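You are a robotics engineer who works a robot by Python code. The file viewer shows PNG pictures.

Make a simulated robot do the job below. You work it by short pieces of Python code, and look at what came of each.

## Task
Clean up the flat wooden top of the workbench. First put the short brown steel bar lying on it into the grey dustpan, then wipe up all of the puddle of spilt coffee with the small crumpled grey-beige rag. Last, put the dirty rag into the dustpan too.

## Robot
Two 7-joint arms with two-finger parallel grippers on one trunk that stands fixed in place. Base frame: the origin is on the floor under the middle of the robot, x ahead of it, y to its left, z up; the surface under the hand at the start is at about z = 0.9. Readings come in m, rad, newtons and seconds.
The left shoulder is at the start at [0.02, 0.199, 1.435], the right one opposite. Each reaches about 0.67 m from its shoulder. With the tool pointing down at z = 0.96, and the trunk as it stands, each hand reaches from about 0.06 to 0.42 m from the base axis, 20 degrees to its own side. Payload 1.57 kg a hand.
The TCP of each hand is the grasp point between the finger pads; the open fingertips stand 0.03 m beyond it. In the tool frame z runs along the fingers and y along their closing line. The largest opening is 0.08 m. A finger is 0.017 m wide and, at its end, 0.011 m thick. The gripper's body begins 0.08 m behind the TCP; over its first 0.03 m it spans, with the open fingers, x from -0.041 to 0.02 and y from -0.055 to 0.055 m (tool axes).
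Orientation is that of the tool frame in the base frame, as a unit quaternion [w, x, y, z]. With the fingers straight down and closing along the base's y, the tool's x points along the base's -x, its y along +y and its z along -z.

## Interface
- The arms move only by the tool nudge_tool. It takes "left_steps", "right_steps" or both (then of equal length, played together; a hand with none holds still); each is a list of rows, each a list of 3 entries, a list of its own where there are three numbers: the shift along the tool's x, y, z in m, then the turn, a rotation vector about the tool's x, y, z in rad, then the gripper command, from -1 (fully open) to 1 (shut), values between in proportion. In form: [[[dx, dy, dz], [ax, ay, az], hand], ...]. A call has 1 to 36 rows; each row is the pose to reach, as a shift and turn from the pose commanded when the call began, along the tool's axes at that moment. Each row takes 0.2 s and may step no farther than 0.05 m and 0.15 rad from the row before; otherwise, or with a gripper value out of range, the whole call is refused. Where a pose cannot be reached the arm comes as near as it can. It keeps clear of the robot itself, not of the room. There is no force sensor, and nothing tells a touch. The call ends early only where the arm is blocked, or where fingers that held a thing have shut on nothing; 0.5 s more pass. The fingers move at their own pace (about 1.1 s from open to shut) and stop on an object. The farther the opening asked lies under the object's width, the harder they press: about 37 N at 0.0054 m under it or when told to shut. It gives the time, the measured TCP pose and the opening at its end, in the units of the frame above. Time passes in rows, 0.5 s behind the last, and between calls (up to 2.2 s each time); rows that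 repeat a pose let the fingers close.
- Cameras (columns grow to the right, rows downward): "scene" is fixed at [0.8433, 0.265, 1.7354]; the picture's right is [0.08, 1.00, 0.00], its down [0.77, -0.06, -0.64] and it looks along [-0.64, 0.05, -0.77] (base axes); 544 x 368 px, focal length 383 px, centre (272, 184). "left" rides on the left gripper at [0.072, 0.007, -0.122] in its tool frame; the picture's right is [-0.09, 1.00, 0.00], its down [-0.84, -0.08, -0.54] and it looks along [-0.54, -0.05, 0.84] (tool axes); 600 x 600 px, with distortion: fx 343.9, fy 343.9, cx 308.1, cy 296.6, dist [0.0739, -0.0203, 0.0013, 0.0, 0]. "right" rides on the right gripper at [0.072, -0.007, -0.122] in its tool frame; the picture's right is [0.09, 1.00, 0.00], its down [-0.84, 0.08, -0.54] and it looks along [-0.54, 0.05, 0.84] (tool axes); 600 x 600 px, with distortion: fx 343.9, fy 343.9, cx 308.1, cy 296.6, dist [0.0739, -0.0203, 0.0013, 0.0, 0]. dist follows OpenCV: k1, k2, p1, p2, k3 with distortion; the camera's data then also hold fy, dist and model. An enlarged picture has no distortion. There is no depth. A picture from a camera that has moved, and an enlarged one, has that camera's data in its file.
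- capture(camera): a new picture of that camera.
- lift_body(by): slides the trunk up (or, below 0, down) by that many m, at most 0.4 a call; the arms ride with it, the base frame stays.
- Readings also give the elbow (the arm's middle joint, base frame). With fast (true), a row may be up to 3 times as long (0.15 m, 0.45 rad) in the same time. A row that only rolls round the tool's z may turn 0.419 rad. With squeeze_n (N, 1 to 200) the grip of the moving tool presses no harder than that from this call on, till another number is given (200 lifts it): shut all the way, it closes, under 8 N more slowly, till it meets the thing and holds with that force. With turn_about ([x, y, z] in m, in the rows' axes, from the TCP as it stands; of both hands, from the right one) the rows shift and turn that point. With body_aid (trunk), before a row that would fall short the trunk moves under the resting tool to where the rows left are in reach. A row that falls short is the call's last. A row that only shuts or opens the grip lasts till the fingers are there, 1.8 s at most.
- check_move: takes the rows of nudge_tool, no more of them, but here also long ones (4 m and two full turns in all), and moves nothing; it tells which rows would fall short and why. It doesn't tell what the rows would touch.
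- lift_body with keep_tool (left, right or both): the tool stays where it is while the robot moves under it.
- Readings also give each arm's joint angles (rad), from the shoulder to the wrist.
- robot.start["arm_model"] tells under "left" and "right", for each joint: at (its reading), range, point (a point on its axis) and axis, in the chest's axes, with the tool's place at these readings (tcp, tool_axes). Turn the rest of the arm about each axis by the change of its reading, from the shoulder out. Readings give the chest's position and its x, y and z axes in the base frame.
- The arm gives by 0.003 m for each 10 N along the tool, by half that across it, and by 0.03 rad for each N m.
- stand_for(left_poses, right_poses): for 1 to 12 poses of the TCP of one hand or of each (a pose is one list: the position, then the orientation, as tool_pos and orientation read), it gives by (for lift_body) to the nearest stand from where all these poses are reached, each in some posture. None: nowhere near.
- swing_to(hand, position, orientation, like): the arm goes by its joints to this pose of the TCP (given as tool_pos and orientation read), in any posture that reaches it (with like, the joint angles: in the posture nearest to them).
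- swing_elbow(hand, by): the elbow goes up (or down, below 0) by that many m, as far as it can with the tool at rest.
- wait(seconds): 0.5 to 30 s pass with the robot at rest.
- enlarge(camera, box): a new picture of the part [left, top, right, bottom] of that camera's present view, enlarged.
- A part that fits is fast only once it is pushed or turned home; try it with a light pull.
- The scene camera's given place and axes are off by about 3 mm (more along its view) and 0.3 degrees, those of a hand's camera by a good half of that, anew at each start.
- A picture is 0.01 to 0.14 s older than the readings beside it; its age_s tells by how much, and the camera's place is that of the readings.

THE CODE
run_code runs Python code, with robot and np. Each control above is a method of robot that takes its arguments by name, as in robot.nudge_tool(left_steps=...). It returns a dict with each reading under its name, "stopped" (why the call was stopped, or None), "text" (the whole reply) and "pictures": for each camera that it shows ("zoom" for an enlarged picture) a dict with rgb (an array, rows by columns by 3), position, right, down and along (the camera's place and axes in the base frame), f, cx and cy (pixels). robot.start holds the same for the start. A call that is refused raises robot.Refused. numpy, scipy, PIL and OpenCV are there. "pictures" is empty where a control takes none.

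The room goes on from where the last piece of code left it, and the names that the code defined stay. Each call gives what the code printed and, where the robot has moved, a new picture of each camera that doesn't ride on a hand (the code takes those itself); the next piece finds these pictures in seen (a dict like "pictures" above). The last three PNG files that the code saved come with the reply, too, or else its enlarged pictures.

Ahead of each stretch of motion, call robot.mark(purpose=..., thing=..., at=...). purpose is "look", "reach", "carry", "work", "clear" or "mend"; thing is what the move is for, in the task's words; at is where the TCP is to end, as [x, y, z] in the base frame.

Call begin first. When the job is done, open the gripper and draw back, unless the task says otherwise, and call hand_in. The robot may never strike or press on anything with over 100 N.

Request:
begin()

```text
The code runs in /workdir/runs/start0.
time: 0.0
left_tool_pos: [0.2464, 0.3192, 1.2618]
left_orientation: [0.0, 0.0, 1.0, 0.001]
left_finger_gap: 0.08
left_joint angles: [-0.424, 1.684, 0.527, 2.185, 1.712, -1.592, 0.67]
left_elbow: [0.0562, 0.4376, 1.4621]
right_tool_pos: [0.2914, 0.0532, 1.2282]
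right_orientation: [0.0, -0.001, 1.0, 0.0]
right_finger_gap: 0.0797
right_joint angles: [1.431, -0.035, -1.403, 1.524, -1.719, 1.735, -1.607]
right_elbow: [0.257, -0.1645, 1.4066]
trunk travel left (down, up): [-0.81, 0.43]
chest position: [-0.0002, 0.0011, 1.4358]
chest axes: [[1.0, 0.0004, 0.0], [-0.0004, 1.0, 0.0], [0.0, 0.0, 1.0]]
at 0 s; pictures: scene
```

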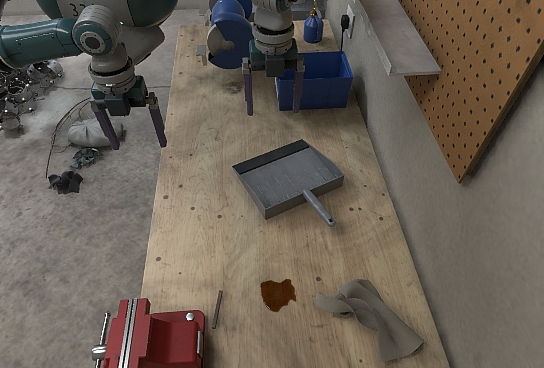

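```python
from PIL import Image
print(robot.start.keys())
print(robot.start['arm_model'])
s=robot.start['pictures']['scene']
print({k:v for k,v in s.items() if k!='rgb'})
L=robot.capture(camera='left'); R=robot.capture(camera='right')
for n,p in (('left',L),('right',R)):
    q=p['pictures'][n]; print({k:v for k,v in q.items() if k!='rgb'})
    Image.fromarray(q['rgb']).save(n+'.png')
Image.fromarray(s['rgb']).resize((1632,1104),Image.LANCZOS).save('scene.png')
```

```text
dict_keys(['stopped', 'text', 'time', 'left_tool_pos', 'left_orientation', 'left_finger_gap', 'left_joint angles', 'left_elbow', 'right_tool_pos', 'right_orientation', 'right_finger_gap', 'right_joint angles', 'right_elbow', 'trunk travel left (down, up)', 'chest position', 'chest axes', 'pictures', 'arm_model'])
{'left': {'at': [-0.42446, 1.68494, 0.52691, 2.18602, 1.71287, -1.59209, 0.6709], 'range': [[-1.15192, 2.96706], [-0.40143, 2.56563], [-2.56563, 2.56563], [0.03491, 2.51327], [-2.86234, 2.86234], [-2.00713, 2.00713], [-3.00197, 3.00197]], 'point': [[0.02, 0.1378, 0.0], [0.02, 0.1989, 0.0], [0.0234, 0.2702, 0.0074], [0.0572, 0.4351, 0.0274], [0.1287, 0.4117, 0.0326], [0.2464, 0.3186, 0.0358], [0.2464, 0.3186, -0.0192]], 'axis': [[0.0, -1.0, 0.0], [0.9112, 0.0, -0.4119], [-0.0469, -0.9935, -0.1037], [0.1045, 0.0984, -0.9896], [-0.7842, 0.6201, -0.0212], [-0.6202, -0.7844, -0.0005], [-0.0002, -0.0005, 1.0]], 'slides': [False, False, False, False, False, False, False], 'tcp': [0.2465, 0.3187, -0.1742], 'tool_axes': [[-1.0, -0.0019, -0.0002], [-0.0019, 1.0, 0.0005], [0.0002, 0.0005, -1.0]]}, 'right': {'at': [1.43187, -0.03473, -1.40255, 1.52385, -1.71967, 1.73556, -1.6078], 'range': [[-1.15192, 2.96706], [-0.40143, 2.56563], [-2.56563, 2.56563], [0.03491, 2.51327], [-2.86234, 2.86234], [-2.00713, 2.00713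], [-3.00197, 3.00197]], 'point': [[0.02, -0.1378, 0.0], [0.02, -0.1989, 0.0], [0.091, -0.1965, -0.0099], [0.2565, -0.1648, -0.0287], [0.2849, -0.0955, -0.0209], [0.2903, 0.0525, 0.0037], [0.2903, 0.0525, -0.0513]], 'axis': [[0.0, -1.0, 0.0], [-0.1385, 0.0, -0.9904], [0.9898, 0.0347, -0.1385], [0.1423, -0.1674, 0.9756], [0.0359, 0.9858, 0.1639], [-0.9993, 0.0364, -0.0001], [0.0001, -0.0001, -1.0]], 'slides': [False, False, False, False, False, False, False], 'tcp': [0.2903, 0.0525, -0.2063], 'tool_axes': [[-1.0, -0.0006, -0.0001], [-0.0006, 1.0, -0.0001], [0.0001, -0.0001, -1.0]]}}
{'position': array([0.8433, 0.265 , 1.7354]), 'right': array([0.0784, 0.9969, 0.    ]), 'down': array([ 0.7683, -0.0604, -0.6373]), 'along': array([-0.6353,  0.05  , -0.7706]), 'f': 382.6, 'cx': 272.0, 'cy': 184.0, 'age_s': 0.101}
{'position': array([0.1748, 0.3246, 1.383 ]), 'right': array([ 8.98e-02,  9.96e-01, -1.00e-04]), 'down': array([ 0.8365, -0.0754,  0.5428]), 'along': array([ 0.5406, -0.0488, -0.8399]), 'f': 343.9, 'cx': 308.1, 'cy': 296.6, 'fy': 343.9, 'dist': array([ 0.0739, -0.0203,  0.0013,  0.    ,  0.    ]), 'model': 'radial', 'age_s': 0.086}
{'position': array([0.216 , 0.0472, 1.3512]), 'right': array([-9.330e-02,  9.957e-01,  8.000e-04]), 'down': array([0.8371, 0.078 , 0.5414]), 'along': array([ 0.539 ,  0.0512, -0.8407]), 'f': 343.9, 'cx': 308.1, 'cy': 296.6, 'fy': 343.9, 'dist': array([ 0.0739, -0.0203,  0.0013,  0.    ,  0.    ]), 'model': 'radial', 'age_s': 0.09}
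at 0 s; pictures: left.png, right.png, scene.png
```

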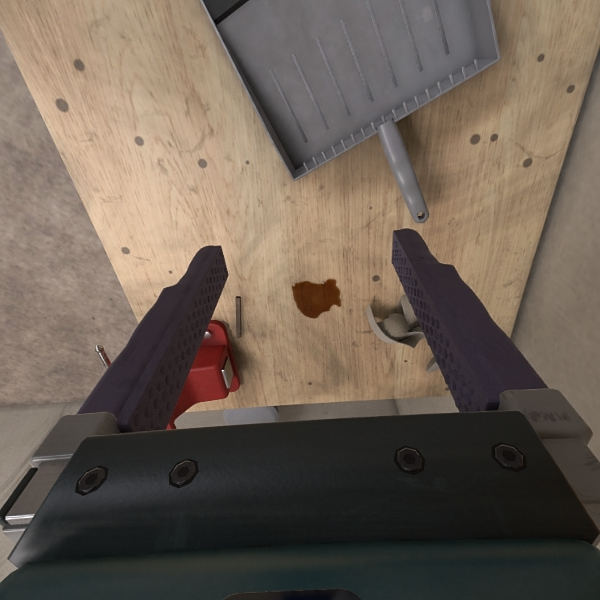

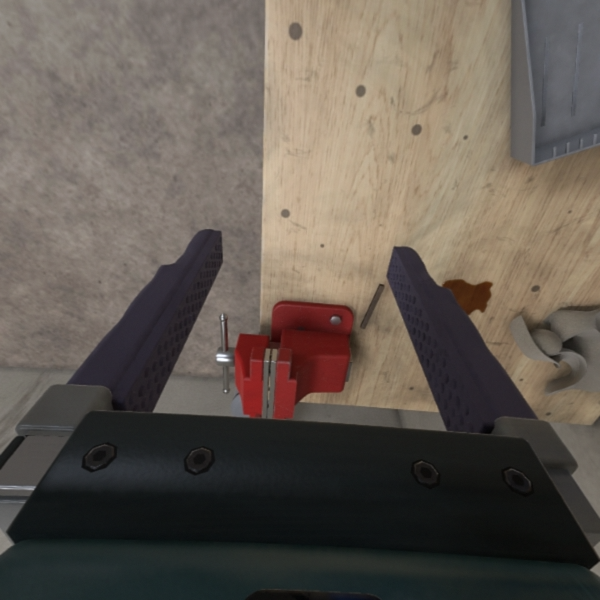

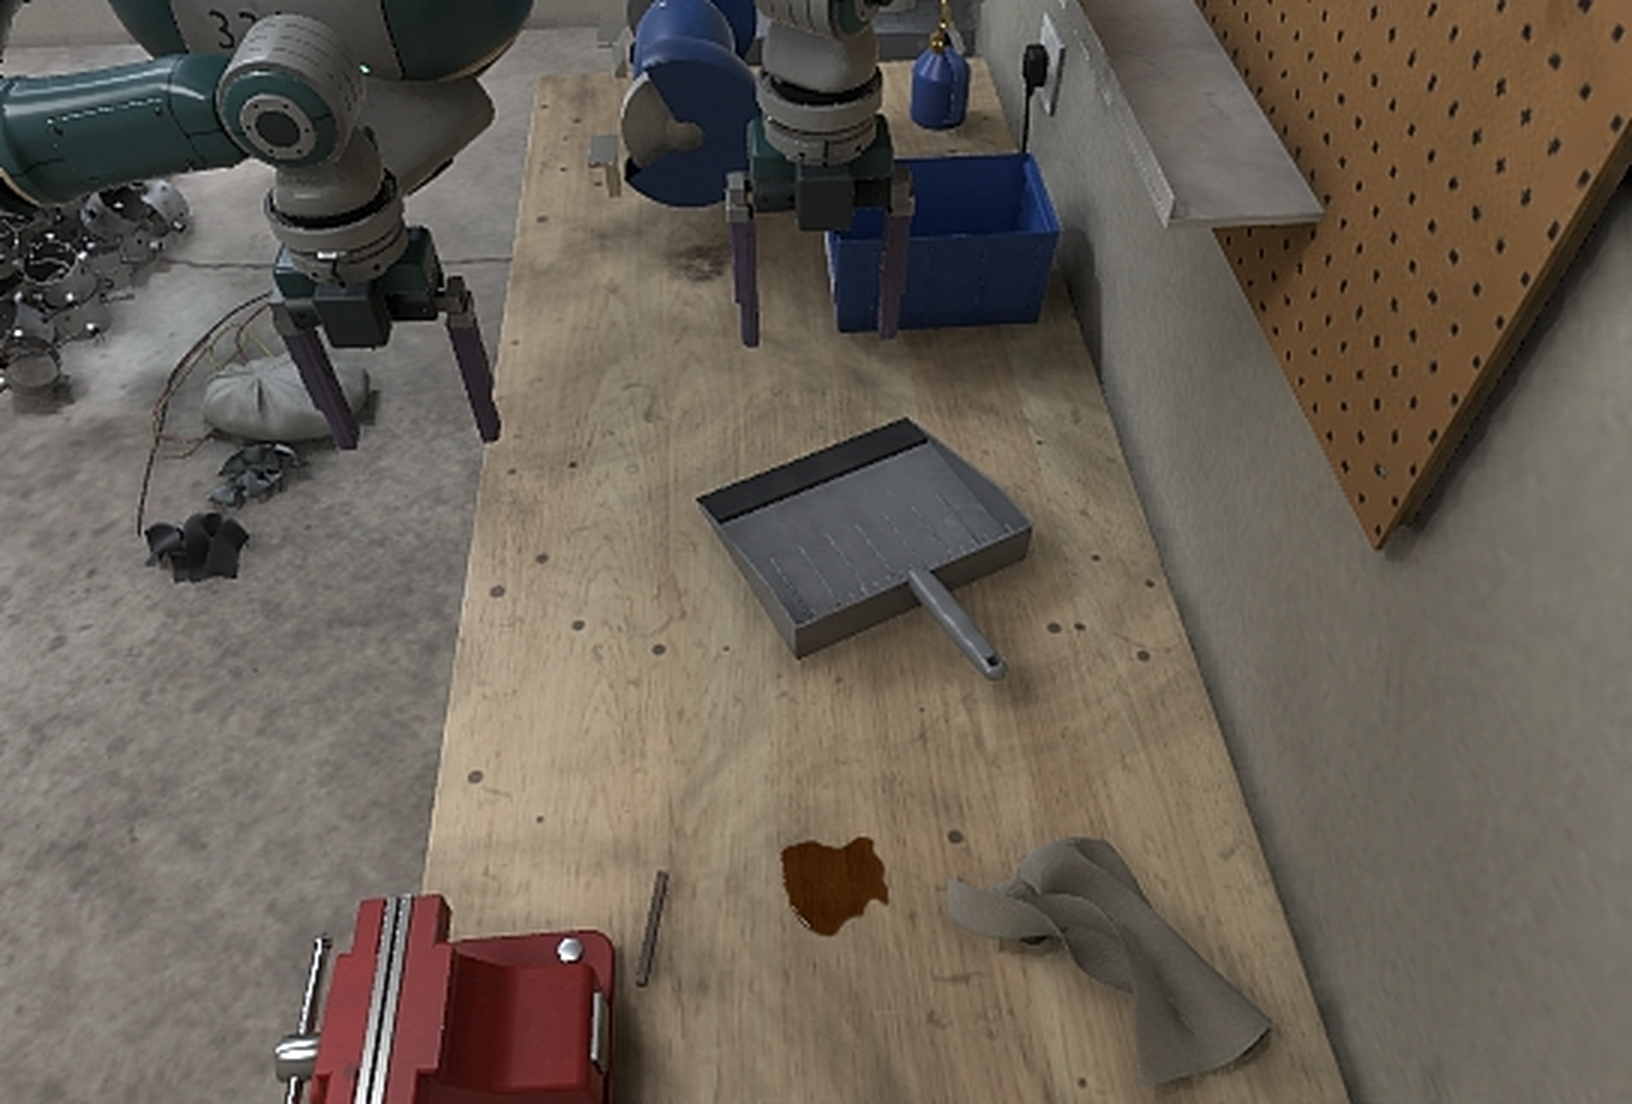

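```python
import cv2
from scipy.spatial.transform import Rotation as Rot
S0=s; L0=L['pictures']['left']; R0=R['pictures']['right']
def ray(p,u,v):
    if p.get('dist') is not None:
        K=np.array([[p['f'],0,p['cx']],[0,p.get('fy',p['f']),p['cy']],[0,0,1]])
        x,y=cv2.undistortPoints(np.array([[[u,v]]],float),K,np.array(p['dist'],float))[0,0]
    else: x,y=(u-p['cx'])/p['f'],(v-p['cy'])/p['f']
    d=np.array(p['along'])+x*np.array(p['right'])+y*np.array(p['down'])
    return np.array(p['position']),d/np.linalg.norm(d)
def onz(p,u,v,z):
    o,d=ray(p,u,v); return o+d*(z-o[2])/d[2]
def tri(*obs):
    A=np.zeros((3,3));b=np.zeros(3);rs=[]
    for p,u,v in obs:
        o,d=ray(p,u,v);M=np.eye(3)-np.outer(d,d);A+=M;b+=M@o;rs.append((o,M))
    X=np.linalg.solve(A,b); return X.round(4),[round(float(np.linalg.norm(M@(X-o))),4) for o,M in rs]
def proj(p,X):
    d=np.array(X)-p['position']; x,y,z=d@p['right'],d@p['down'],d@p['along']
    x/=z;y/=z
    if p.get('dist') is not None:
        k1,k2,p1,p2,k3=p['dist'];r2=x*x+y*y;f=1+k1*r2+k2*r2*r2
        x,y=x*f+2*p1*x*y+p2*(r2+2*x*x),y*f+p1*(r2+2*y*y)+2*p2*x*y
    return np.array([p['cx']+p['f']*x,p['cy']+p['f']*y])
print(tri((S0,658/3,650/3),(L0,202,163),(R0,416.5,130)))
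print(tri((S0,578/3,625/3),(L0,139,141),(R0,360.5,91)))
print(tri((S0,475/3,777/3),(L0,125.5,250.5),(R0,285.5,213.5)))
print(tri((S0,955/3,836/3),(L0,375.5,278.5),(R0,535.5,289)))
print(tri((S0,1143/3,656/3),(L0,527.5,162.5)))
Z={}
for n,b in (('bar',[185,275,255,345]),('rag',[305,260,435,368]),('pud',[245,260,315,330])):
    z=robot.enlarge(camera='scene',box=b)['pictures']['zoom'];Z[n]=z
    print(z['rgb'].shape,z['f'],z['cx'],z['cy'],z['along'])
    Image.fromarray(z['rgb']).save(n+'.png')
```

```text
(array([0.2618, 0.1759, 0.9085]), [0.0035, 0.0026, 0.0011])
(array([0.2302, 0.1051, 0.9089]), [0.0037, 0.003, 0.0012])
(array([0.3743, 0.0305, 0.9069]), [0.0041, 0.0027, 0.002])
(array([0.4551, 0.4051, 0.9091]), [0.0015, 0.0012, 0.0004])
(array([0.3014, 0.5933, 0.9098]), [0.0007, 0.0007])
(368, 544, 3) 2011.5 545.4 -478.4 [-0.6353  0.05   -0.7706]
(368, 544, 3) 1303.8 -61.9 -259.0 [-0.6353  0.05   -0.7706]
(368, 544, 3) 2011.5 229.9 -399.5 [-0.6353  0.05   -0.7706]
at 0 s; pictures: bar.png, rag.png, pud.png
```

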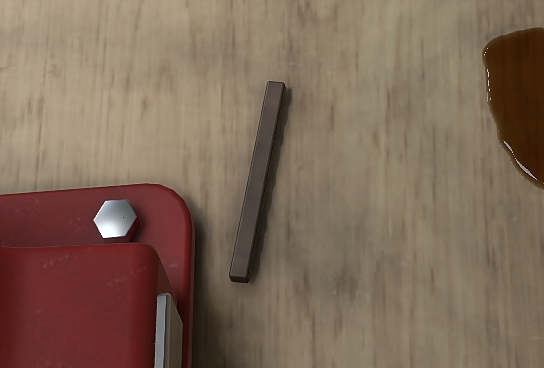

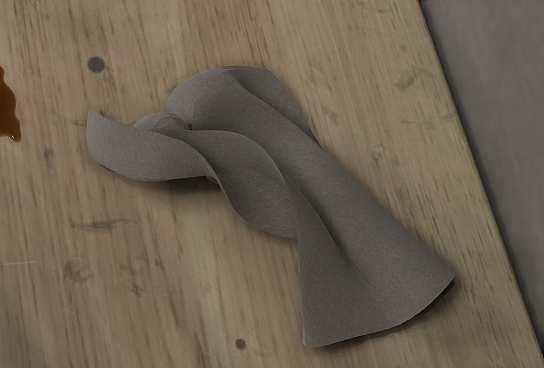

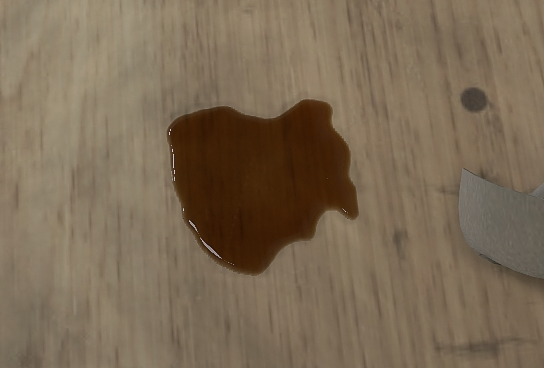

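```python
for n,c,b in (('barL','left',[190,280,290,380]),('barR','right',[320,265,420,365]),('ragR','right',[490,290,600,400])):
    z=robot.enlarge(camera=c,box=b)['pictures']['zoom'];Z[n]=z
    print(z['rgb'].shape,z['f'],z['cx'],z['cy'],z['along'])
    Image.fromarray(z['rgb']).save(n+'.png')
zt=0.905
print('bar',onz(Z['bar'],276,83,zt+.007),onz(Z['bar'],239,278,zt+.007),onz(Z['bar'],248,180,zt+.007),onz(Z['bar'],267,183,zt+.007))
print('vice',[onz(Z['bar'],u,v,zt+.01).round(3) for u,v in ((160,185),(193,220),(193,360),(0,195))])
print('pud',[onz(Z['pud'],u,v,zt).round(3) for u,v in ((168,130),(220,106),(320,100),(358,215),(255,274),(190,230))])
print('rag',[onz(Z['rag'],u,v,zt+.01).round(3) for u,v in ((88,110),(100,165),(230,67),(270,72),(455,280),(305,347),(260,230),(250,150))])
print('pan',[onz(S0,u/3,v/3,zt).round(3) for u,v in ((696,498),(907,418),(798,657),(1029,555),(995,678))])
print('bench',[onz(S0,u/3,v/3,zt).round(3) for u,v in ((425,880),(500,400),(1350,1100),(1105,400))])
```

```text
(600, 600, 3) 2071.8 706.9 100.0 [ 0.5406 -0.0488 -0.8399]
(600, 600, 3) 2070.2 -69.8 189.9 [ 0.539   0.0512 -0.8407]
(600, 600, 3) 1920.8 -979.6 37.0 [ 0.539   0.0512 -0.8407]
bar [0.46881048 0.17786325 0.912     ] [0.55124238 0.16347402 0.912     ] [0.5108008  0.16647995 0.912     ] [0.51270796 0.1744103  0.912     ]
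vice [array([0.511, 0.13 , 0.915]), array([0.527, 0.145, 0.915]), array([0.583, 0.146, 0.915]), array([0.51 , 0.064, 0.915])]
pud [array([0.458, 0.268, 0.905]), array([0.448, 0.292, 0.905]), array([0.449, 0.336, 0.905]), array([0.503, 0.347, 0.905]), array([0.525, 0.301, 0.905]), array([0.504, 0.275, 0.905])]
rag [array([0.491, 0.392, 0.915]), array([0.528, 0.394, 0.915]), array([0.468, 0.493, 0.915]), array([0.473, 0.519, 0.915]), array([0.616, 0.598, 0.915]), array([0.646, 0.498, 0.915]), array([0.577, 0.487, 0.915]), array([0.526, 0.493, 0.915])]
pan [array([0.081, 0.207, 0.905]), array([-0.014,  0.427,  0.905]), array([0.276, 0.294, 0.905]), array([0.178, 0.518, 0.905]), array([0.311, 0.461, 0.905])]
bench [array([ 0.458, -0.002,  0.905]), array([-0.075,  0.003,  0.905]), array([0.664, 0.64 , 0.905]), array([-0.025,  0.639,  0.905])]
at 0 s; pictures: barL.png, barR.png, ragR.png
```

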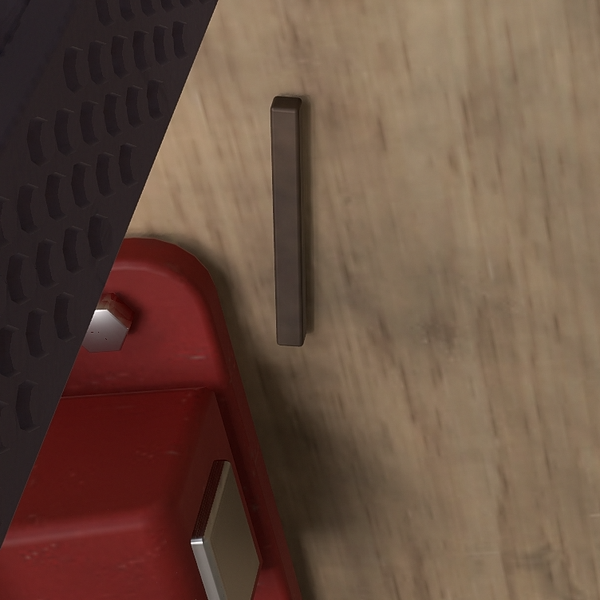

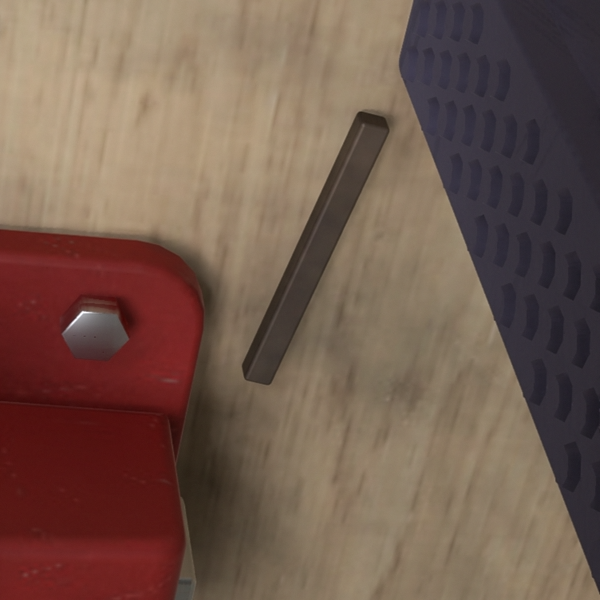

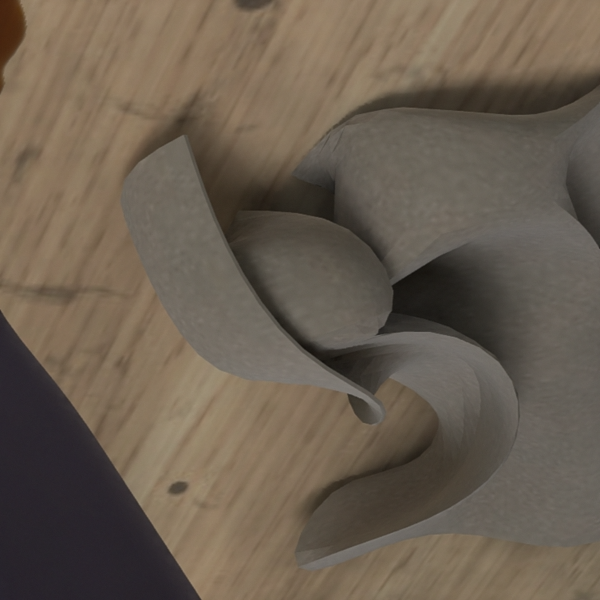

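```python
print(tri((Z['bar'],276,83),(Z['barL'],284,110),(Z['barR'],375,126)))
print(tri((Z['bar'],239,277),(Z['barL'],288,345),(Z['barR'],258,382)))
print('LR',tri((Z['barL'],284,110),(Z['barR'],375,126)),tri((Z['barL'],288,345),(Z['barR'],258,382)))
print('bolt',tri((Z['bar'],115,218),(Z['barL'],104,330),(Z['barR'],95,335)))
print('knots LR',tri((L0,202,163),(R0,416.5,130)),tri((L0,139,141),(R0,360.5,91)),tri((L0,125.5,250.5),(R0,285.5,213.5)),tri((L0,375.5,278.5),(R0,535.5,289)))
print('pan corner top',tri((S0,794/3,625/3),(L0,294,179),(R0,533,165)))
print('pan corner2 top',tri((S0,1032/3,524/3),(L0,499,58)))
print('handle',tri((S0,992/3,661/3),(L0,421,215)))
for n,c,b in (('viceS','scene',[80,280,230,368]),('viceR','right',[205,280,375,450]),('panS','scene',[220,130,360,235])):
    z=robot.enlarge(camera=c,box=b)['pictures']['zoom'];Z[n]=z
    Image.fromarray(z['rgb']).save(n+'.png')
def quat(R):
    x,y,z,w=Rot.from_matrix(R).as_quat(); return [w,x,y,z]
def mat(q): return Rot.from_quat([q[1],q[2],q[3],q[0]]).as_matrix()
RD=np.diag([-1.,1,-1])
def Rz(a): return Rot.from_euler('z',a,degrees=True).as_matrix()
def Ry(a): return Rot.from_euler('y',a,degrees=True).as_matrix()
def Rx(a): return Rot.from_euler('x',a,degrees=True).as_matrix()
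def pose(p,R): return [float(v) for v in list(p)+quat(R)]
for nm,ps in (('bar',[pose([.5,.172,.935],Rz(-10)@RD)]),('pan',[pose([.16,.35,.94],Rz(-10)@RD)]),('rag',[pose([.54,.5,.935],Rz(0)@RD)]),('pud',[pose([.55,.3,.935],Rz(0)@RD)])):
    print(nm,robot.stand_for(left_poses=ps)['text'])
```

```text
(array([0.4693, 0.1808, 0.9128]), [0.0029, 0.0022, 0.0013])
(array([0.551 , 0.1661, 0.9126]), [0.0025, 0.0015, 0.0014])
LR (array([0.4704, 0.1823, 0.911 ]), [0.001, 0.001]) (array([0.5512, 0.1674, 0.9121]), [0.0006, 0.0006])
bolt (array([0.5291, 0.1185, 0.9269]), [0.0037, 0.0032, 0.0011])
knots LR (array([0.2621, 0.1777, 0.9061]), [0.0005, 0.0005]) (array([0.2306, 0.1066, 0.9056]), [0.001, 0.001]) (array([0.3749, 0.0322, 0.9051]), [0.001, 0.001]) (array([0.4558, 0.4065, 0.9079]), [0.0002, 0.0002])
pan corner top (array([0.2798, 0.2944, 0.9571]), [0.0035, 0.0037, 0.0003])
pan corner2 top (array([0.1856, 0.5116, 0.959 ]), [0.0007, 0.0007])
handle (array([0.3348, 0.4485, 0.968 ]), [0.0015, 0.0015])
bar by: None
pan by: 0.0
rag by: None
pud by: None
at 0 s; pictures: scene, viceS.png, viceR.png, panS.png
```

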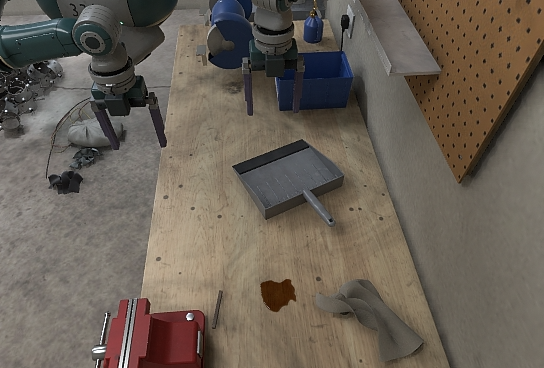

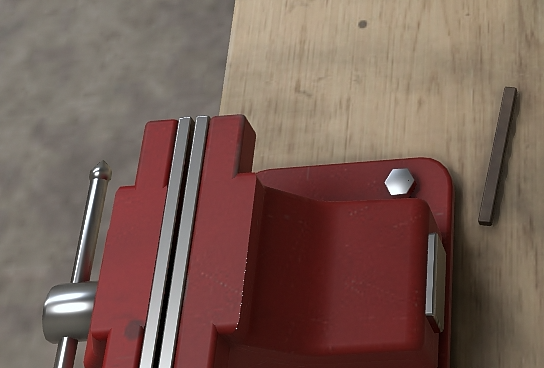

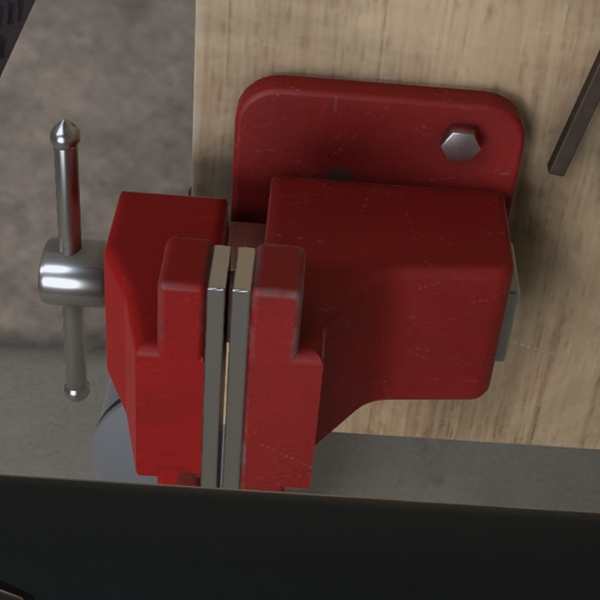

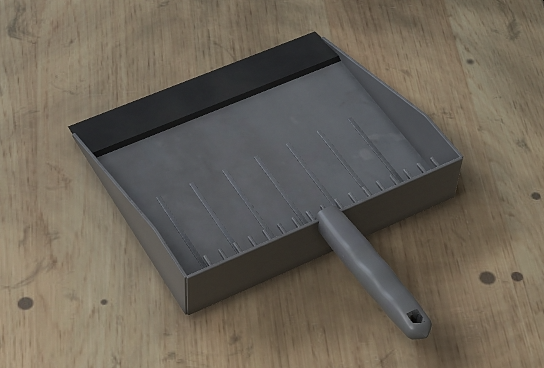

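```python
for n,c,b in (('trunk','scene',[20,0,220,135]),('back','scene',[170,0,380,130]),('shelf','scene',[340,0,544,200])):
    z=robot.enlarge(camera=c,box=b)['pictures']['zoom'];Z[n]=z
    Image.fromarray(z['rgb']).resize((1088,736),Image.LANCZOS).save(n+'.png')
for nm,p,yaw in (('bar',[.5,.176,.935],-10),('rag',[.53,.49,.93],30),('pud',[.53,.31,.935],12)):
    for t in (10,20,30,40,50,60):
        print(nm,t,robot.stand_for(left_poses=[pose(p,Rz(yaw)@Ry(-t)@RD)])['text'])
```

```text
bar 10 by: None
bar 20 by: -0.3
bar 30 by: -0.3
bar 40 by: -0.2
bar 50 by: -0.2
bar 60 by: -0.2
rag 10 by: None
rag 20 by: None
rag 30 by: None
rag 40 by: None
rag 50 by: -0.4
rag 60 by: -0.4
pud 10 by: None
pud 20 by: None
pud 30 by: -0.3
pud 40 by: -0.3
pud 50 by: -0.3
pud 60 by: -0.3
at 0 s; pictures: scene, trunk.png, back.png, shelf.png
```

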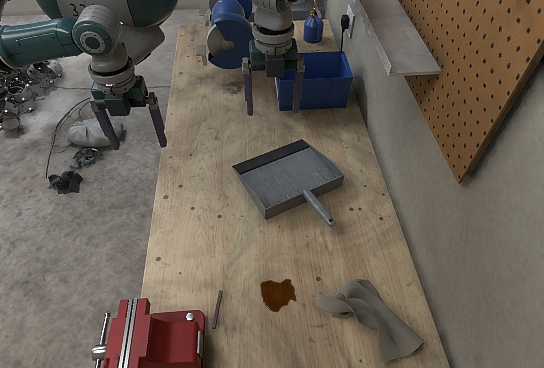

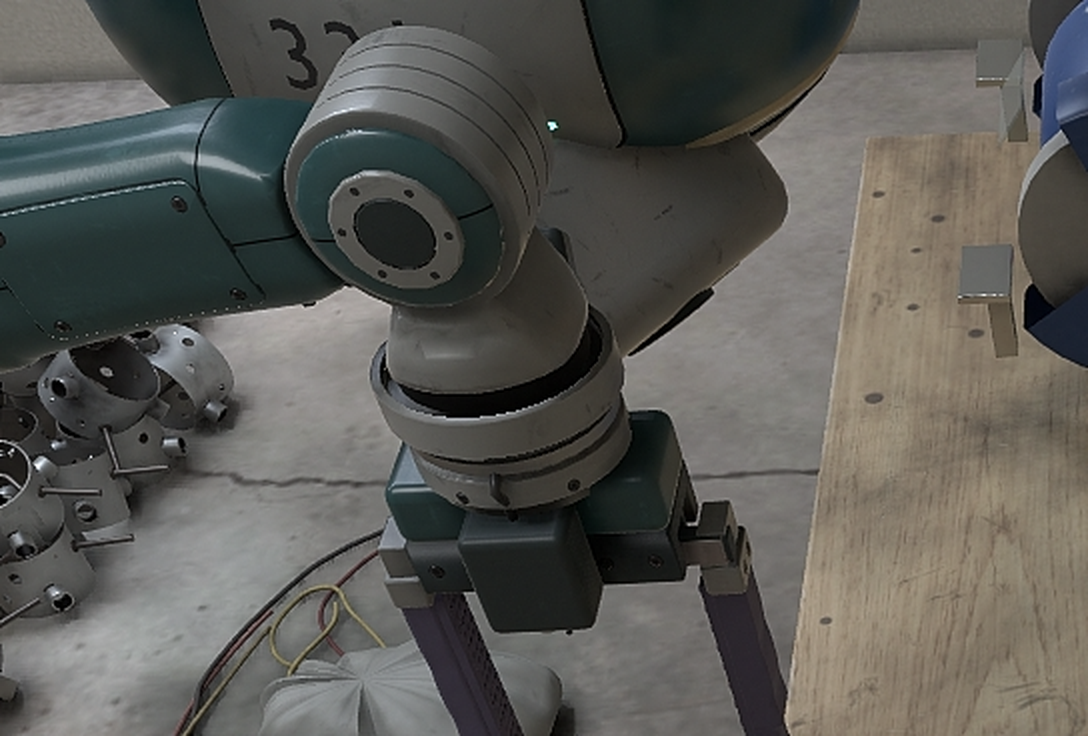

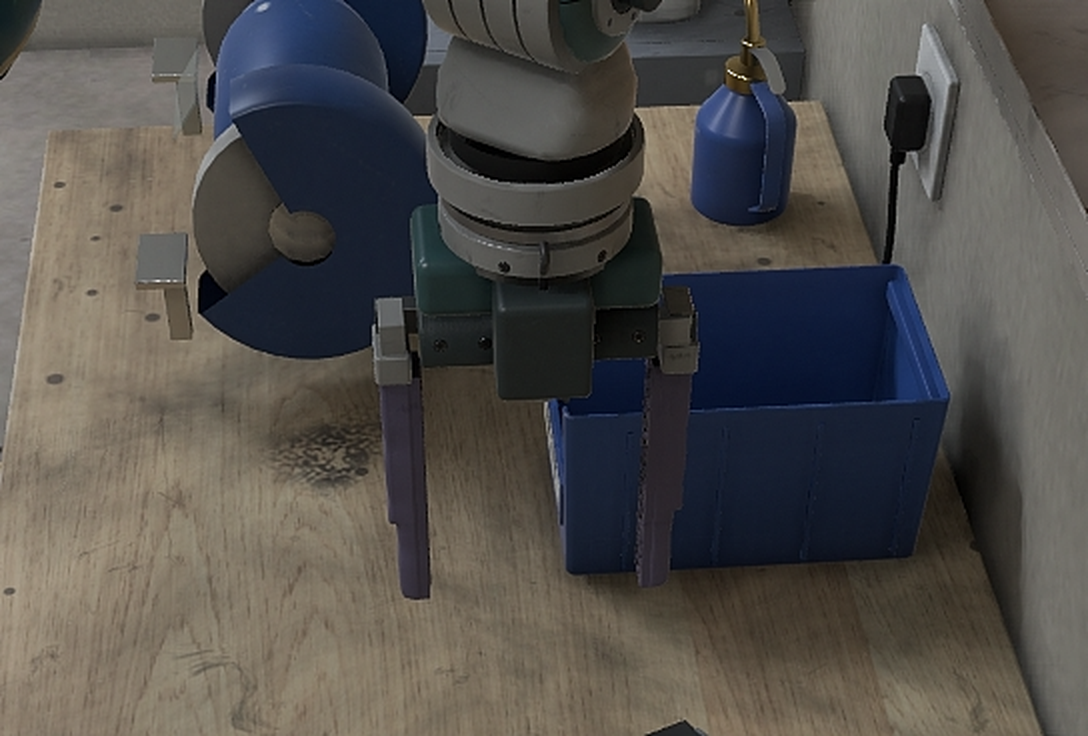

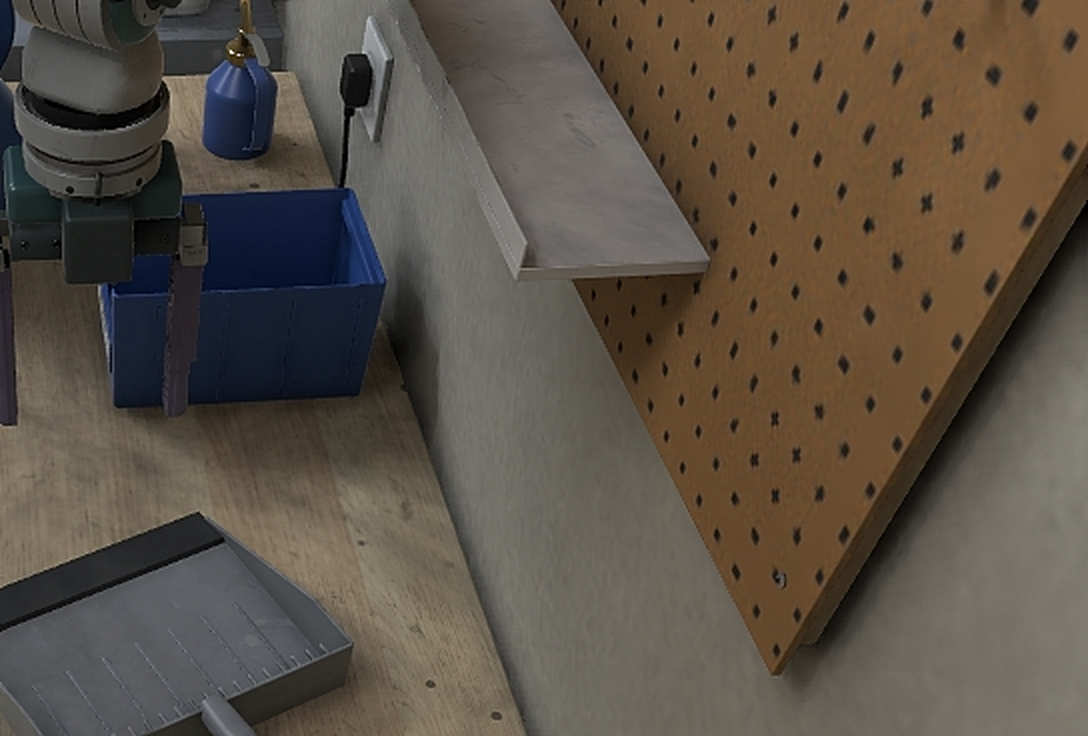

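```python
z=Z['trunk'];im=cv2.resize(z['rgb'],None,fx=2,fy=2,interpolation=cv2.INTER_CUBIC).copy()
for h in np.arange(0.9,1.46,0.05):
    u,v=proj(z,[0,0,h])*2; cv2.circle(im,(int(u),int(v)),3,(255,0,0),-1); cv2.putText(im,'%.2f'%h,(int(u)+5,int(v)),0,.5,(255,255,0),1)
Image.fromarray(im).save('trunk.png')
def onplane(p,u,v,ax,c):
    o,d=ray(p,u,v); return (o+d*(c-o[ax])/d[ax]).round(3)
for uv in ((787,205),(750,140),(630,355),(712,292),(620,146),(858,5),(90,0),(690,148)):
    print(uv,[onplane(z,uv[0]/2,uv[1]/2,0,x) for x in (0.1,0,-.1,-.3)], onplane(z,uv[0]/2,uv[1]/2,2,0.1))
zs=Z['shelf']
print('shelf',onplane(zs,708/2,262/2,1,.62),onplane(zs,775/2,675/2,1,.62))
hs=onplane(zs,708/2,262/2,1,.62)[2]
print(onplane(zs,518/2,268/2,2,hs),onplane(zs,420/2,30/2,2,hs))
```

```text
(787, 205) [array([0.1  , 0.104, 1.324]), array([0.   , 0.082, 1.268]), array([-0.1  ,  0.06 ,  1.213]), array([-0.3  ,  0.017,  1.102])] [-2.109 -0.376  0.1  ]
(750, 140) [array([0.1  , 0.096, 1.349]), array([0.   , 0.073, 1.298]), array([-0.1  ,  0.05 ,  1.246]), array([-0.3  ,  0.005,  1.142])] [-2.307 -0.452  0.1  ]
(630, 355) [array([0.1  , 0.029, 1.263]), array([ 0.   , -0.003,  1.2  ]), array([-0.1  , -0.034,  1.136]), array([-0.3  , -0.098,  1.009])] [-1.731 -0.552  0.1  ]
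(712, 292) [array([0.1  , 0.067, 1.289]), array([0.   , 0.041, 1.229]), array([-0.1  ,  0.014,  1.169]), array([-0.3  , -0.039,  1.049])] [-1.88  -0.459  0.1  ]
(620, 146) [array([0.1  , 0.049, 1.349]), array([0.   , 0.02 , 1.297]), array([-0.1  , -0.009,  1.245]), array([-0.3  , -0.068,  1.141])] [-2.304 -0.65   0.1  ]
(858, 5) [array([0.1  , 0.144, 1.397]), array([0.   , 0.127, 1.351]), array([-0.1  ,  0.111,  1.306]), array([-0.3  ,  0.079,  1.215])] [-2.747 -0.321  0.1  ]
(90, 0) [array([ 0.1  , -0.112,  1.408]), array([ 0.   , -0.163,  1.364]), array([-0.1  , -0.214,  1.32 ]), array([-0.3  , -0.315,  1.232])] [-2.867 -1.618  0.1  ]
(690, 148) [array([0.1  , 0.074, 1.347]), array([0.   , 0.048, 1.295]), array([-0.1  ,  0.022,  1.243]), array([-0.3  , -0.029,  1.139])] [-2.289 -0.542  0.1  ]
shelf [0.265 0.62  1.328] [0.448 0.62  1.227]
[0.262 0.524 1.328] [0.016 0.532 1.328]
at 0 s; pictures: trunk.png
```

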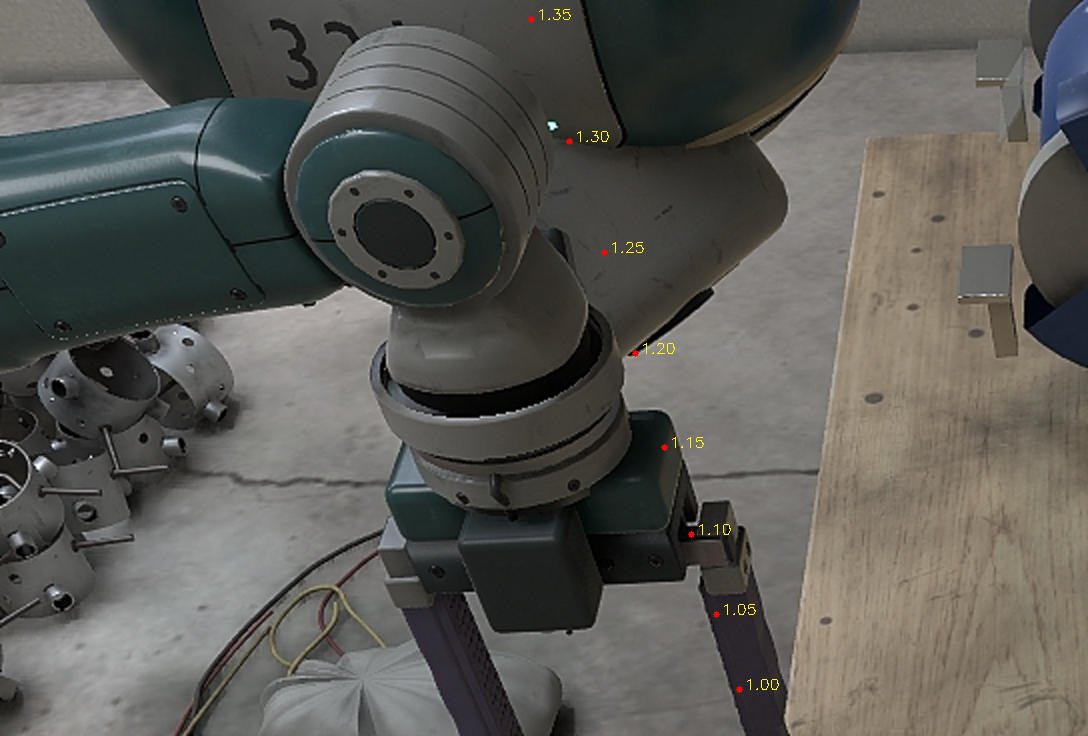

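```python
from scipy.optimize import least_squares
from scipy.spatial.transform import Slerp
AM=robot.start['arm_model']
def fk(q,side='left',cz=1.4358):
    m=AM[side];R=np.eye(3);t=np.zeros(3);pts=[]
    for i in range(7):
        p=np.array(m['point'][i]);a=np.array(m['axis'][i]);a=a/np.linalg.norm(a)
        pts.append(R@p+t)
        Ri=Rot.from_rotvec(a*(q[i]-m['at'][i])).as_matrix()
        t=R@(p-Ri@p)+t;R=R@Ri
    c=np.array([0,0,cz])
    return R@np.array(m['tcp'])+t+c,R@np.array(m['tool_axes']).T,np.array(pts)+c
def ik(p,Rt,q0,cz,side='left'):
    rg=np.array(AM[side]['range'])
    def f(q):
        P,R_,_=fk(q,side,cz)
        return np.r_[(P-p),0.2*Rot.from_matrix(R_@Rt.T).as_rotvec(),0.001*(q-q0)]
    r=least_squares(f,np.clip(q0,rg[:,0]+.051,rg[:,1]-.051),bounds=(rg[:,0]+.05,rg[:,1]-.05))
    return r.x,np.linalg.norm(r.fun[:6]),fk(r.x,side,cz)[2]
def ori(yaw,tilt,roll=0): return Rz(yaw)@Ry(-tilt)@Rz(roll)@RD
def tcp_of(tip,R): return np.array(tip)-0.03*R[:,2]
q0=np.array(AM['left']['at'])
for cz in (1.25,1.21,1.18):
    print('cz',cz);q=q0
    for nm,tip,R_ in (('bar',[.505,.176,.909],ori(-10,20)),('pan',[.19,.36,.915],ori(-10,20)),('pan2',[.17,.42,.915],ori(-10,20)),('rag',[.52,.48,.912],ori(29,40)),('rag2',[.53,.49,.912],ori(29,45)),('pud',[.55,.35,.915],ori(20,40)),('pud',[.42,.26,.915],ori(20,40)),('panR',[.16,.37,1.05],ori(20,0))):
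        q,e,pts=ik(tcp_of(tip,R_),R_,q,cz);print(nm,q.round(2),round(e,4),'elbow',pts[3].round(3),'SW',np.linalg.norm(pts[5]-pts[1]).round(3))
last=robot.start
def cur(side='left'): return np.array(last[side+'_tool_pos']),mat(last[side+'_orientation'])
def g_of(gap): return float(np.clip(1-2*gap/0.08,-1,1))
def rows_of(P,Rs,G,side='left',base=None):
    p0,R0_=base if base is not None else cur(side)
    return [[(R0_.T@(p-p0)).tolist(),Rot.from_matrix(R0_.T@R_).as_rotvec().tolist(),float(g)] for p,R_,g in zip(P,Rs,G)]
def path(wps,side='left',g0=-1,v=0.035,w=0.11,n=None,base=None,smooth=0.03):
    # wps: (pos,R,g); rounded corners, eased ends
    p0,R0_=base if base is not None else cur(side)
    ps=[p0]+[np.array(a[0],float) for a in wps];Rs=[R0_]+[a[1] for a in wps];gs=[g0]+[a[2] for a in wps]
    c=[0]
    for i in range(1,len(ps)):
        c.append(c[-1]+max(np.linalg.norm(ps[i]-ps[i-1])/v,Rot.from_matrix(Rs[i]@Rs[i-1].T).magnitude()/w,1e-3))
    c=np.array(c);T=c[-1];N=n or int(np.ceil(T+1.5))
    k=np.arange(N)+.5;sp=np.minimum(1,np.minimum((k+.3)/2.,(N-k+.1)/2.));u=np.cumsum(sp)/sp.sum()*T
    sl=Slerp(c,Rot.from_matrix(np.array(Rs)));ps=np.array(ps);P=[]
    for x in u:
        h=max(min(smooth/v,x,T-x),0);xs=np.linspace(x-h,x+h,21)
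        P.append(np.array([np.interp(xs,c,ps[:,j]).mean() for j in range(3)]))
    return P,list(sl(np.clip(u,0,T)).as_matrix()),np.interp(u,c,gs)
def show(r):
    print(r['stopped'],{k:r[k] for k in ('time','left_tool_pos','left_orientation','left_finger_gap','left_joint angles','left_elbow','right_tool_pos','right_elbow','chest position') if k in r})
Rbar=ori(-10.3,20)
pre=tcp_of([.505,.176,.909],Rbar)-0.085*Rbar[:,2]
print(pre)
pl=path([(pre+[0,0,.225],Rbar,g_of(0.028))],n=9)
pr=path([([.27,-.2,1.245],RD,-1)],side='right',n=9)
print(robot.check_move(left_steps=rows_of(*pl),right_steps=rows_of(*pr,side='right'))['text'])
```

```text
cz 1.25
bar [-1.1   2.52  0.5   1.69  1.53 -0.37  0.88] 0.0836 elbow [0.21  0.329 1.32 ] SW 0.344
pan [-1.1   0.78  0.81  2.36  1.07 -1.18 -0.05] 0.0 elbow [-0.112  0.38   1.163] SW 0.225
pan2 [-1.1   0.71  0.97  2.13  1.25 -1.2  -0.39] 0.0 elbow [-0.123  0.371  1.161] SW 0.269
rag [ 0.77  0.44  0.19  0.76  0.12 -0.91  0.08] 0.0001 elbow [0.187 0.306 1.113] SW 0.447
rag2 [ 0.76  0.45  0.19  0.7   0.12 -0.76  0.07] 0.0 elbow [0.186 0.306 1.113] SW 0.45
pud [ 0.68  0.22  0.08  1.04  0.   -1.06  0.19] 0.0 elbow [0.187 0.254 1.086] SW 0.425
pud [ 0.1   0.04  0.    1.98 -0.19 -1.42  0.32] 0.0 elbow [0.069 0.209 1.015] SW 0.297
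panR [-0.98  1.16  1.35  2.36  1.64 -1.96  0.76] 0.0 elbow [-0.037  0.428  1.205] SW 0.225
cz 1.21
bar [-1.1   2.52  0.6   1.64  1.65 -0.49  0.77] 0.0611 elbow [0.21  0.327 1.282] SW 0.352
pan [-1.1   0.77  1.    2.44  1.2  -1.33 -0.03] 0.0 elbow [-0.113  0.382  1.127] SW 0.209
pan2 [-1.1   0.71  1.13  2.2   1.34 -1.36 -0.35] 0.0 elbow [-0.124  0.372  1.125] SW 0.255
rag [-1.1   2.48  0.    1.29  1.16 -0.14  1.73] 0.0392 elbow [0.2   0.346 1.272] SW 0.399
rag2 [-1.1   2.46  0.    1.31  0.59 -0.17  2.27] 0.0473 elbow [0.197 0.35  1.271] SW 0.397
pud [-1.1   2.52  0.28  1.47  0.99 -0.33  1.76] 0.0432 elbow [0.208 0.333 1.277] SW 0.377
pud [-1.1   2.52  0.42  2.09  0.59 -0.92  2.29] 0.0045 elbow [0.209 0.33  1.279] SW 0.276
panR [-1.1   1.21  1.58  2.33  1.77 -1.96  0.79] 0.0148 elbow [-0.034  0.432  1.183] SW 0.23
cz 1.18
bar [-1.1   2.52  0.68  1.6   1.71 -0.59  0.7 ] 0.0471 elbow [0.211 0.326 1.254] SW 0.359
pan [-1.1   0.8   1.15  2.46  1.32 -1.42 -0.01] 0.0018 elbow [-0.109  0.387  1.103] SW 0.203
pan2 [-1.1   0.72  1.26  2.24  1.41 -1.46 -0.32] 0.0 elbow [-0.122  0.376  1.099] SW 0.248
rag [-1.1   2.51  0.    1.21  1.76 -0.15  1.15] 0.0198 elbow [0.204 0.34  1.244] SW 0.408
rag2 [-1.1   2.49  0.    1.24  0.95 -0.14  1.94] 0.0271 elbow [0.201 0.344 1.242] SW 0.405
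pud [-1.1   2.52  0.35  1.41  1.19 -0.39  1.53] 0.0246 elbow [0.209 0.332 1.248] SW 0.384
pud [-1.05  2.44  0.51  2.14  0.7  -0.99  2.14] 0.0 elbow [0.196 0.344 1.255] SW 0.268
panR [-1.1   1.22  1.67  2.31  1.83 -1.96  0.8 ] 0.0337 elbow [-0.032  0.433  1.156] SW 0.233
[0.46630152 0.18303271 1.01706465]
left hand would fall short: row 3, 4, 5, 6, 7, 8, 9 (row 3: the arm would meet the robot's body; short by 0.032 m and 0.052 rad; another posture of the arm reaches the last pose; with body_aid the robot looks for a place from which the rows are in reach)
at 0 s; pictures: scene
```

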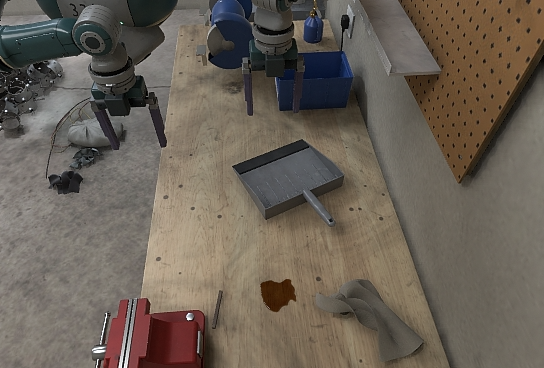

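```python
for seed in ([.5,.3,.4,1.3,.3,-1.2,0],[.5,.5,.8,1.3,.7,-1.2,0],[.6,.7,1.2,1.3,1.1,-1.2,0]):
    q,e,pts=ik(pre,Rbar,np.array(seed),1.2858);print('pre',q.round(2),round(e,4),pts[3].round(3))
    tr=[fk(q0+(q-q0)*a) for a in np.linspace(0,1,6)];print('   way',[t[0].round(2).tolist() for t in tr])
    for nm,tip,R_ in (('bar',[.505,.176,.909],ori(-10,20)),('mid',[.33,.27,1.02],ori(0,20)),('pan',[.17,.35,1.0],ori(23,15)),('pan',[.17,.35,.915],ori(23,15))):
        q,e,pts=ik(tcp_of(tip,R_),R_,q,1.2858);print('  ',nm,q.round(2),round(e,4),'elbow',pts[3].round(3),'SW',np.linalg.norm(pts[5]-pts[1]).round(3))
```

```text
pre [ 0.7   0.06 -0.09  1.43  0.15 -1.78 -0.08] 0.0 [0.195 0.211 1.121]
   way [[0.25, 0.32, 1.26], [0.29, 0.38, 1.24], [0.32, 0.4, 1.2], [0.37, 0.37, 1.16], [0.42, 0.29, 1.14], [0.47, 0.18, 1.17]]
   bar [ 0.75  0.03 -0.11  0.97  0.13 -1.37 -0.11] 0.0 elbow [0.202 0.203 1.129] SW 0.432
   mid [ 0.24  0.72 -0.04  2.27  0.78 -1.96  0.51] 0.0 elbow [0.088 0.357 1.117] SW 0.242
   pan [-0.55  0.63  0.82  2.46  0.99 -1.96  0.48] 0.0271 elbow [-0.06   0.355  1.121] SW 0.203
   pan [-0.73  0.42  0.55  2.43  0.58 -1.58  0.38] 0.0 elbow [-0.106  0.308  1.113] SW 0.21
pre [ 0.71  0.11 -0.15  1.43  0.22 -1.77 -0.03] 0.0 [0.195 0.221 1.122]
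   way [[0.25, 0.32, 1.26], [0.29, 0.37, 1.24], [0.32, 0.39, 1.2], [0.36, 0.36, 1.16], [0.42, 0.29, 1.14], [0.47, 0.18, 1.17]]
   bar [ 0.76  0.06 -0.17  0.97  0.19 -1.36 -0.07] 0.0 elbow [0.203 0.21  1.129] SW 0.432
   mid [ 0.24  0.72 -0.04  2.27  0.78 -1.96  0.51] 0.0 elbow [0.088 0.357 1.117] SW 0.242
   pan [-0.55  0.63  0.82  2.46  0.99 -1.96  0.48] 0.0271 elbow [-0.06   0.355  1.121] SW 0.203
   pan [-0.73  0.42  0.55  2.43  0.58 -1.58  0.38] 0.0 elbow [-0.106  0.308  1.113] SW 0.21
pre [ 0.72  0.15 -0.2   1.43  0.28 -1.75  0.02] 0.0 [0.195 0.23  1.124]
   way [[0.25, 0.32, 1.26], [0.29, 0.37, 1.24], [0.32, 0.39, 1.2], [0.36, 0.36, 1.15], [0.42, 0.28, 1.14], [0.47, 0.18, 1.17]]
   bar [ 0.76  0.09 -0.23  0.97  0.24 -1.35 -0.04] 0.0 elbow [0.203 0.215 1.131] SW 0.432
   mid [ 0.24  0.72 -0.04  2.27  0.78 -1.96  0.51] 0.0 elbow [0.088 0.357 1.117] SW 0.242
   pan [-0.55  0.63  0.82  2.46  0.99 -1.96  0.48] 0.0271 elbow [-0.06   0.355  1.121] SW 0.203
   pan [-0.73  0.42  0.55  2.43  0.58 -1.58  0.38] 0.0 elbow [-0.106  0.308  1.113] SW 0.21
at 0 s; pictures: none, as the robot has not moved
```

```python
def swivel(pts):
    S,E,W=pts[1],pts[3],pts[5];a=(W-S)/np.linalg.norm(W-S);dn=np.array([0,0,-1.])+a*a[2];dn/=np.linalg.norm(dn);out=np.cross(a,dn)
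    return np.degrees(np.arctan2((E-S)@out,(E-S)@dn))
def iks(p,Rt,q0,cz,sw):
    rg=np.array(AM['left']['range'])
    def f(q):
        P,R_,pts=fk(q,'left',cz)
        return np.r_[(P-p),0.2*Rot.from_matrix(R_@Rt.T).as_rotvec(),0.0002*(swivel(pts)-sw)]
    r=least_squares(f,np.clip(q0,rg[:,0]+.051,rg[:,1]-.051),bounds=(rg[:,0]+.05,rg[:,1]-.05))
    return r.x,np.linalg.norm(r.fun[:6]),fk(r.x,'left',cz)[2]
for sw in (30,45,60):
    q,e,pts=iks(pre,Rbar,np.array([.8,.4,-.6,1.4,.7,-1.5,.3]),1.2858,sw);print('pre',q.round(2),round(e,4),pts[3].round(3))
    tr=[fk(q0+(q-q0)*a) for a in np.linspace(0,1,6)];print('   way',[t[0].round(2).tolist() for t in tr])
    for nm,tip,R_ in (('bar',[.505,.176,.909],ori(-10,20)),('mid',[.33,.28,1.0],ori(0,15)),('pan',[.17,.37,.99],ori(10,10)),('pan',[.17,.37,.915],ori(10,15))):
        q,e,pts=iks(tcp_of(tip,R_),R_,q,1.2858,sw);print('  ',nm,q.round(2),round(e,4),'elbow',pts[3].round(3),'SW',np.linalg.norm(pts[5]-pts[1]).round(3),swivel(pts).round())
```

```text
pre [ 0.77  0.31 -0.43  1.43  0.5  -1.68  0.19] 0.0 [0.198 0.263 1.137]
   way [[0.25, 0.32, 1.26], [0.28, 0.36, 1.24], [0.31, 0.37, 1.2], [0.36, 0.34, 1.16], [0.41, 0.27, 1.14], [0.47, 0.18, 1.17]]
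   bar [ 0.81  0.21 -0.49  0.97  0.46 -1.31  0.09] 0.0 elbow [0.207 0.237 1.139] SW 0.432 30.0
   mid [ 0.26  0.71 -0.06  2.15  0.78 -1.96  0.44] 0.0002 elbow [0.092 0.354 1.116] SW 0.266 41.0
   pan [-0.58  0.6   0.85  2.45  0.98 -1.96  0.21] 0.0003 elbow [-0.067  0.351  1.121] SW 0.206 49.0
   pan [-0.45  0.13  0.81  2.33  0.55 -1.8  -0.3 ] 0.0 elbow [-0.067  0.249  1.067] SW 0.23 30.0
pre [ 0.86  0.46 -0.67  1.43  0.71 -1.58  0.34] 0.0 [0.202 0.29  1.157]
   way [[0.25, 0.32, 1.26], [0.28, 0.36, 1.23], [0.31, 0.36, 1.19], [0.36, 0.32, 1.16], [0.41, 0.26, 1.14], [0.47, 0.18, 1.17]]
   bar [ 0.88  0.31 -0.74  0.97  0.65 -1.24  0.21] 0.0 elbow [0.212 0.254 1.151] SW 0.432 45.0
   mid [ 0.27  0.77 -0.1   2.15  0.82 -1.92  0.49] 0.0 elbow [0.091 0.363 1.125] SW 0.266 45.0
   pan [-0.58  0.61  0.85  2.45  0.98 -1.96  0.21] 0.0001 elbow [-0.067  0.351  1.121] SW 0.206 49.0
   pan [-0.62  0.3   0.72  2.33  0.67 -1.65 -0.1 ] 0.0 elbow [-0.094  0.286  1.092] SW 0.23 45.0
pre [ 1.    0.57 -0.94  1.43  0.89 -1.46  0.46] 0.0 [0.207 0.31  1.184]
   way [[0.25, 0.32, 1.26], [0.27, 0.35, 1.23], [0.31, 0.35, 1.19], [0.36, 0.31, 1.16], [0.41, 0.25, 1.15], [0.47, 0.18, 1.17]]
   bar [ 0.97  0.38 -1.01  0.97  0.85 -1.16  0.31] 0.0 elbow [0.218 0.267 1.167] SW 0.432 60.0
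   mid [ 0.34  0.98 -0.3   2.15  0.97 -1.73  0.64] 0.0 elbow [0.09  0.394 1.163] SW 0.266 60.0
   pan [ 2.4   2.42 -2.27  2.45  1.06 -1.8   0.31] 0.0 elbow [-0.08   0.371  1.151] SW 0.206 60.0
   pan [ 2.23  2.52 -2.51  2.33  0.8  -1.35  0.24] 0.0003 elbow [-0.113  0.352  1.156] SW 0.23 72.0
at 0 s; pictures: none, as the robot has not moved
```

```python
robot.mark(purpose='reach',thing='short brown steel bar',at=tcp_of([.505,.176,.909],Rbar).tolist())
last=robot.swing_to(hand='left',position=(pre+[0,0,.15]).tolist(),orientation=[float(x) for x in quat(Rbar)],like=[1.0,0.57,-0.94,1.43,0.89,-1.46,0.46]);show(last)
if last['stopped'] is None:
    last=robot.lift_body(by=-0.15);show(last)
def snap(n='left',cam='left'):
    p=robot.capture(camera=cam)['pictures'][cam];Image.fromarray(p['rgb']).save(n+'.png');Z[n]=p;return p
def zoom(n,cam,box,k=1):
    z=robot.enlarge(camera=cam,box=[int(b) for b in box])['pictures']['zoom'];Z[n]=z
    im=Image.fromarray(z['rgb']);im.resize((im.width*k,im.height*k),Image.LANCZOS).save(n+'.png');return z
L1=snap('L1')
u,v=proj(L1,[.51,.175,.91]);zoom('bar1','left',[u-90,v-90,u+90,v+90])
zoom('trunk1','scene',[20,0,220,135],2);
```

```text
None {'time': 3.0, 'left_tool_pos': [0.4663, 0.1825, 1.1681], 'left_orientation': [0.173, 0.09, 0.981, -0.017], 'left_finger_gap': 0.08, 'left_joint angles': [0.983, 0.562, -0.902, 1.429, 0.876, -1.47, 0.449], 'left_elbow': [0.2055, 0.308, 1.3299], 'right_tool_pos': [0.2913, 0.0532, 1.2282], 'right_elbow': [0.2582, -0.1647, 1.4088], 'chest position': [-0.0002, 0.0011, 1.4357]}
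None {'time': 5.4, 'left_tool_pos': [0.4668, 0.1824, 1.0184], 'left_orientation': [0.174, 0.088, 0.981, -0.018], 'left_finger_gap': 0.08, 'left_joint angles': [0.99, 0.565, -0.911, 1.429, 0.885, -1.464, 0.454], 'left_elbow': [0.2089, 0.3096, 1.1825], 'right_tool_pos': [0.2902, 0.0518, 1.0801], 'right_elbow': [0.2559, -0.1676, 1.2566], 'chest position': [0.0005, -0.0003, 1.2848]}
at 5 s; pictures: scene, L1.png, bar1.png, trunk1.png
```

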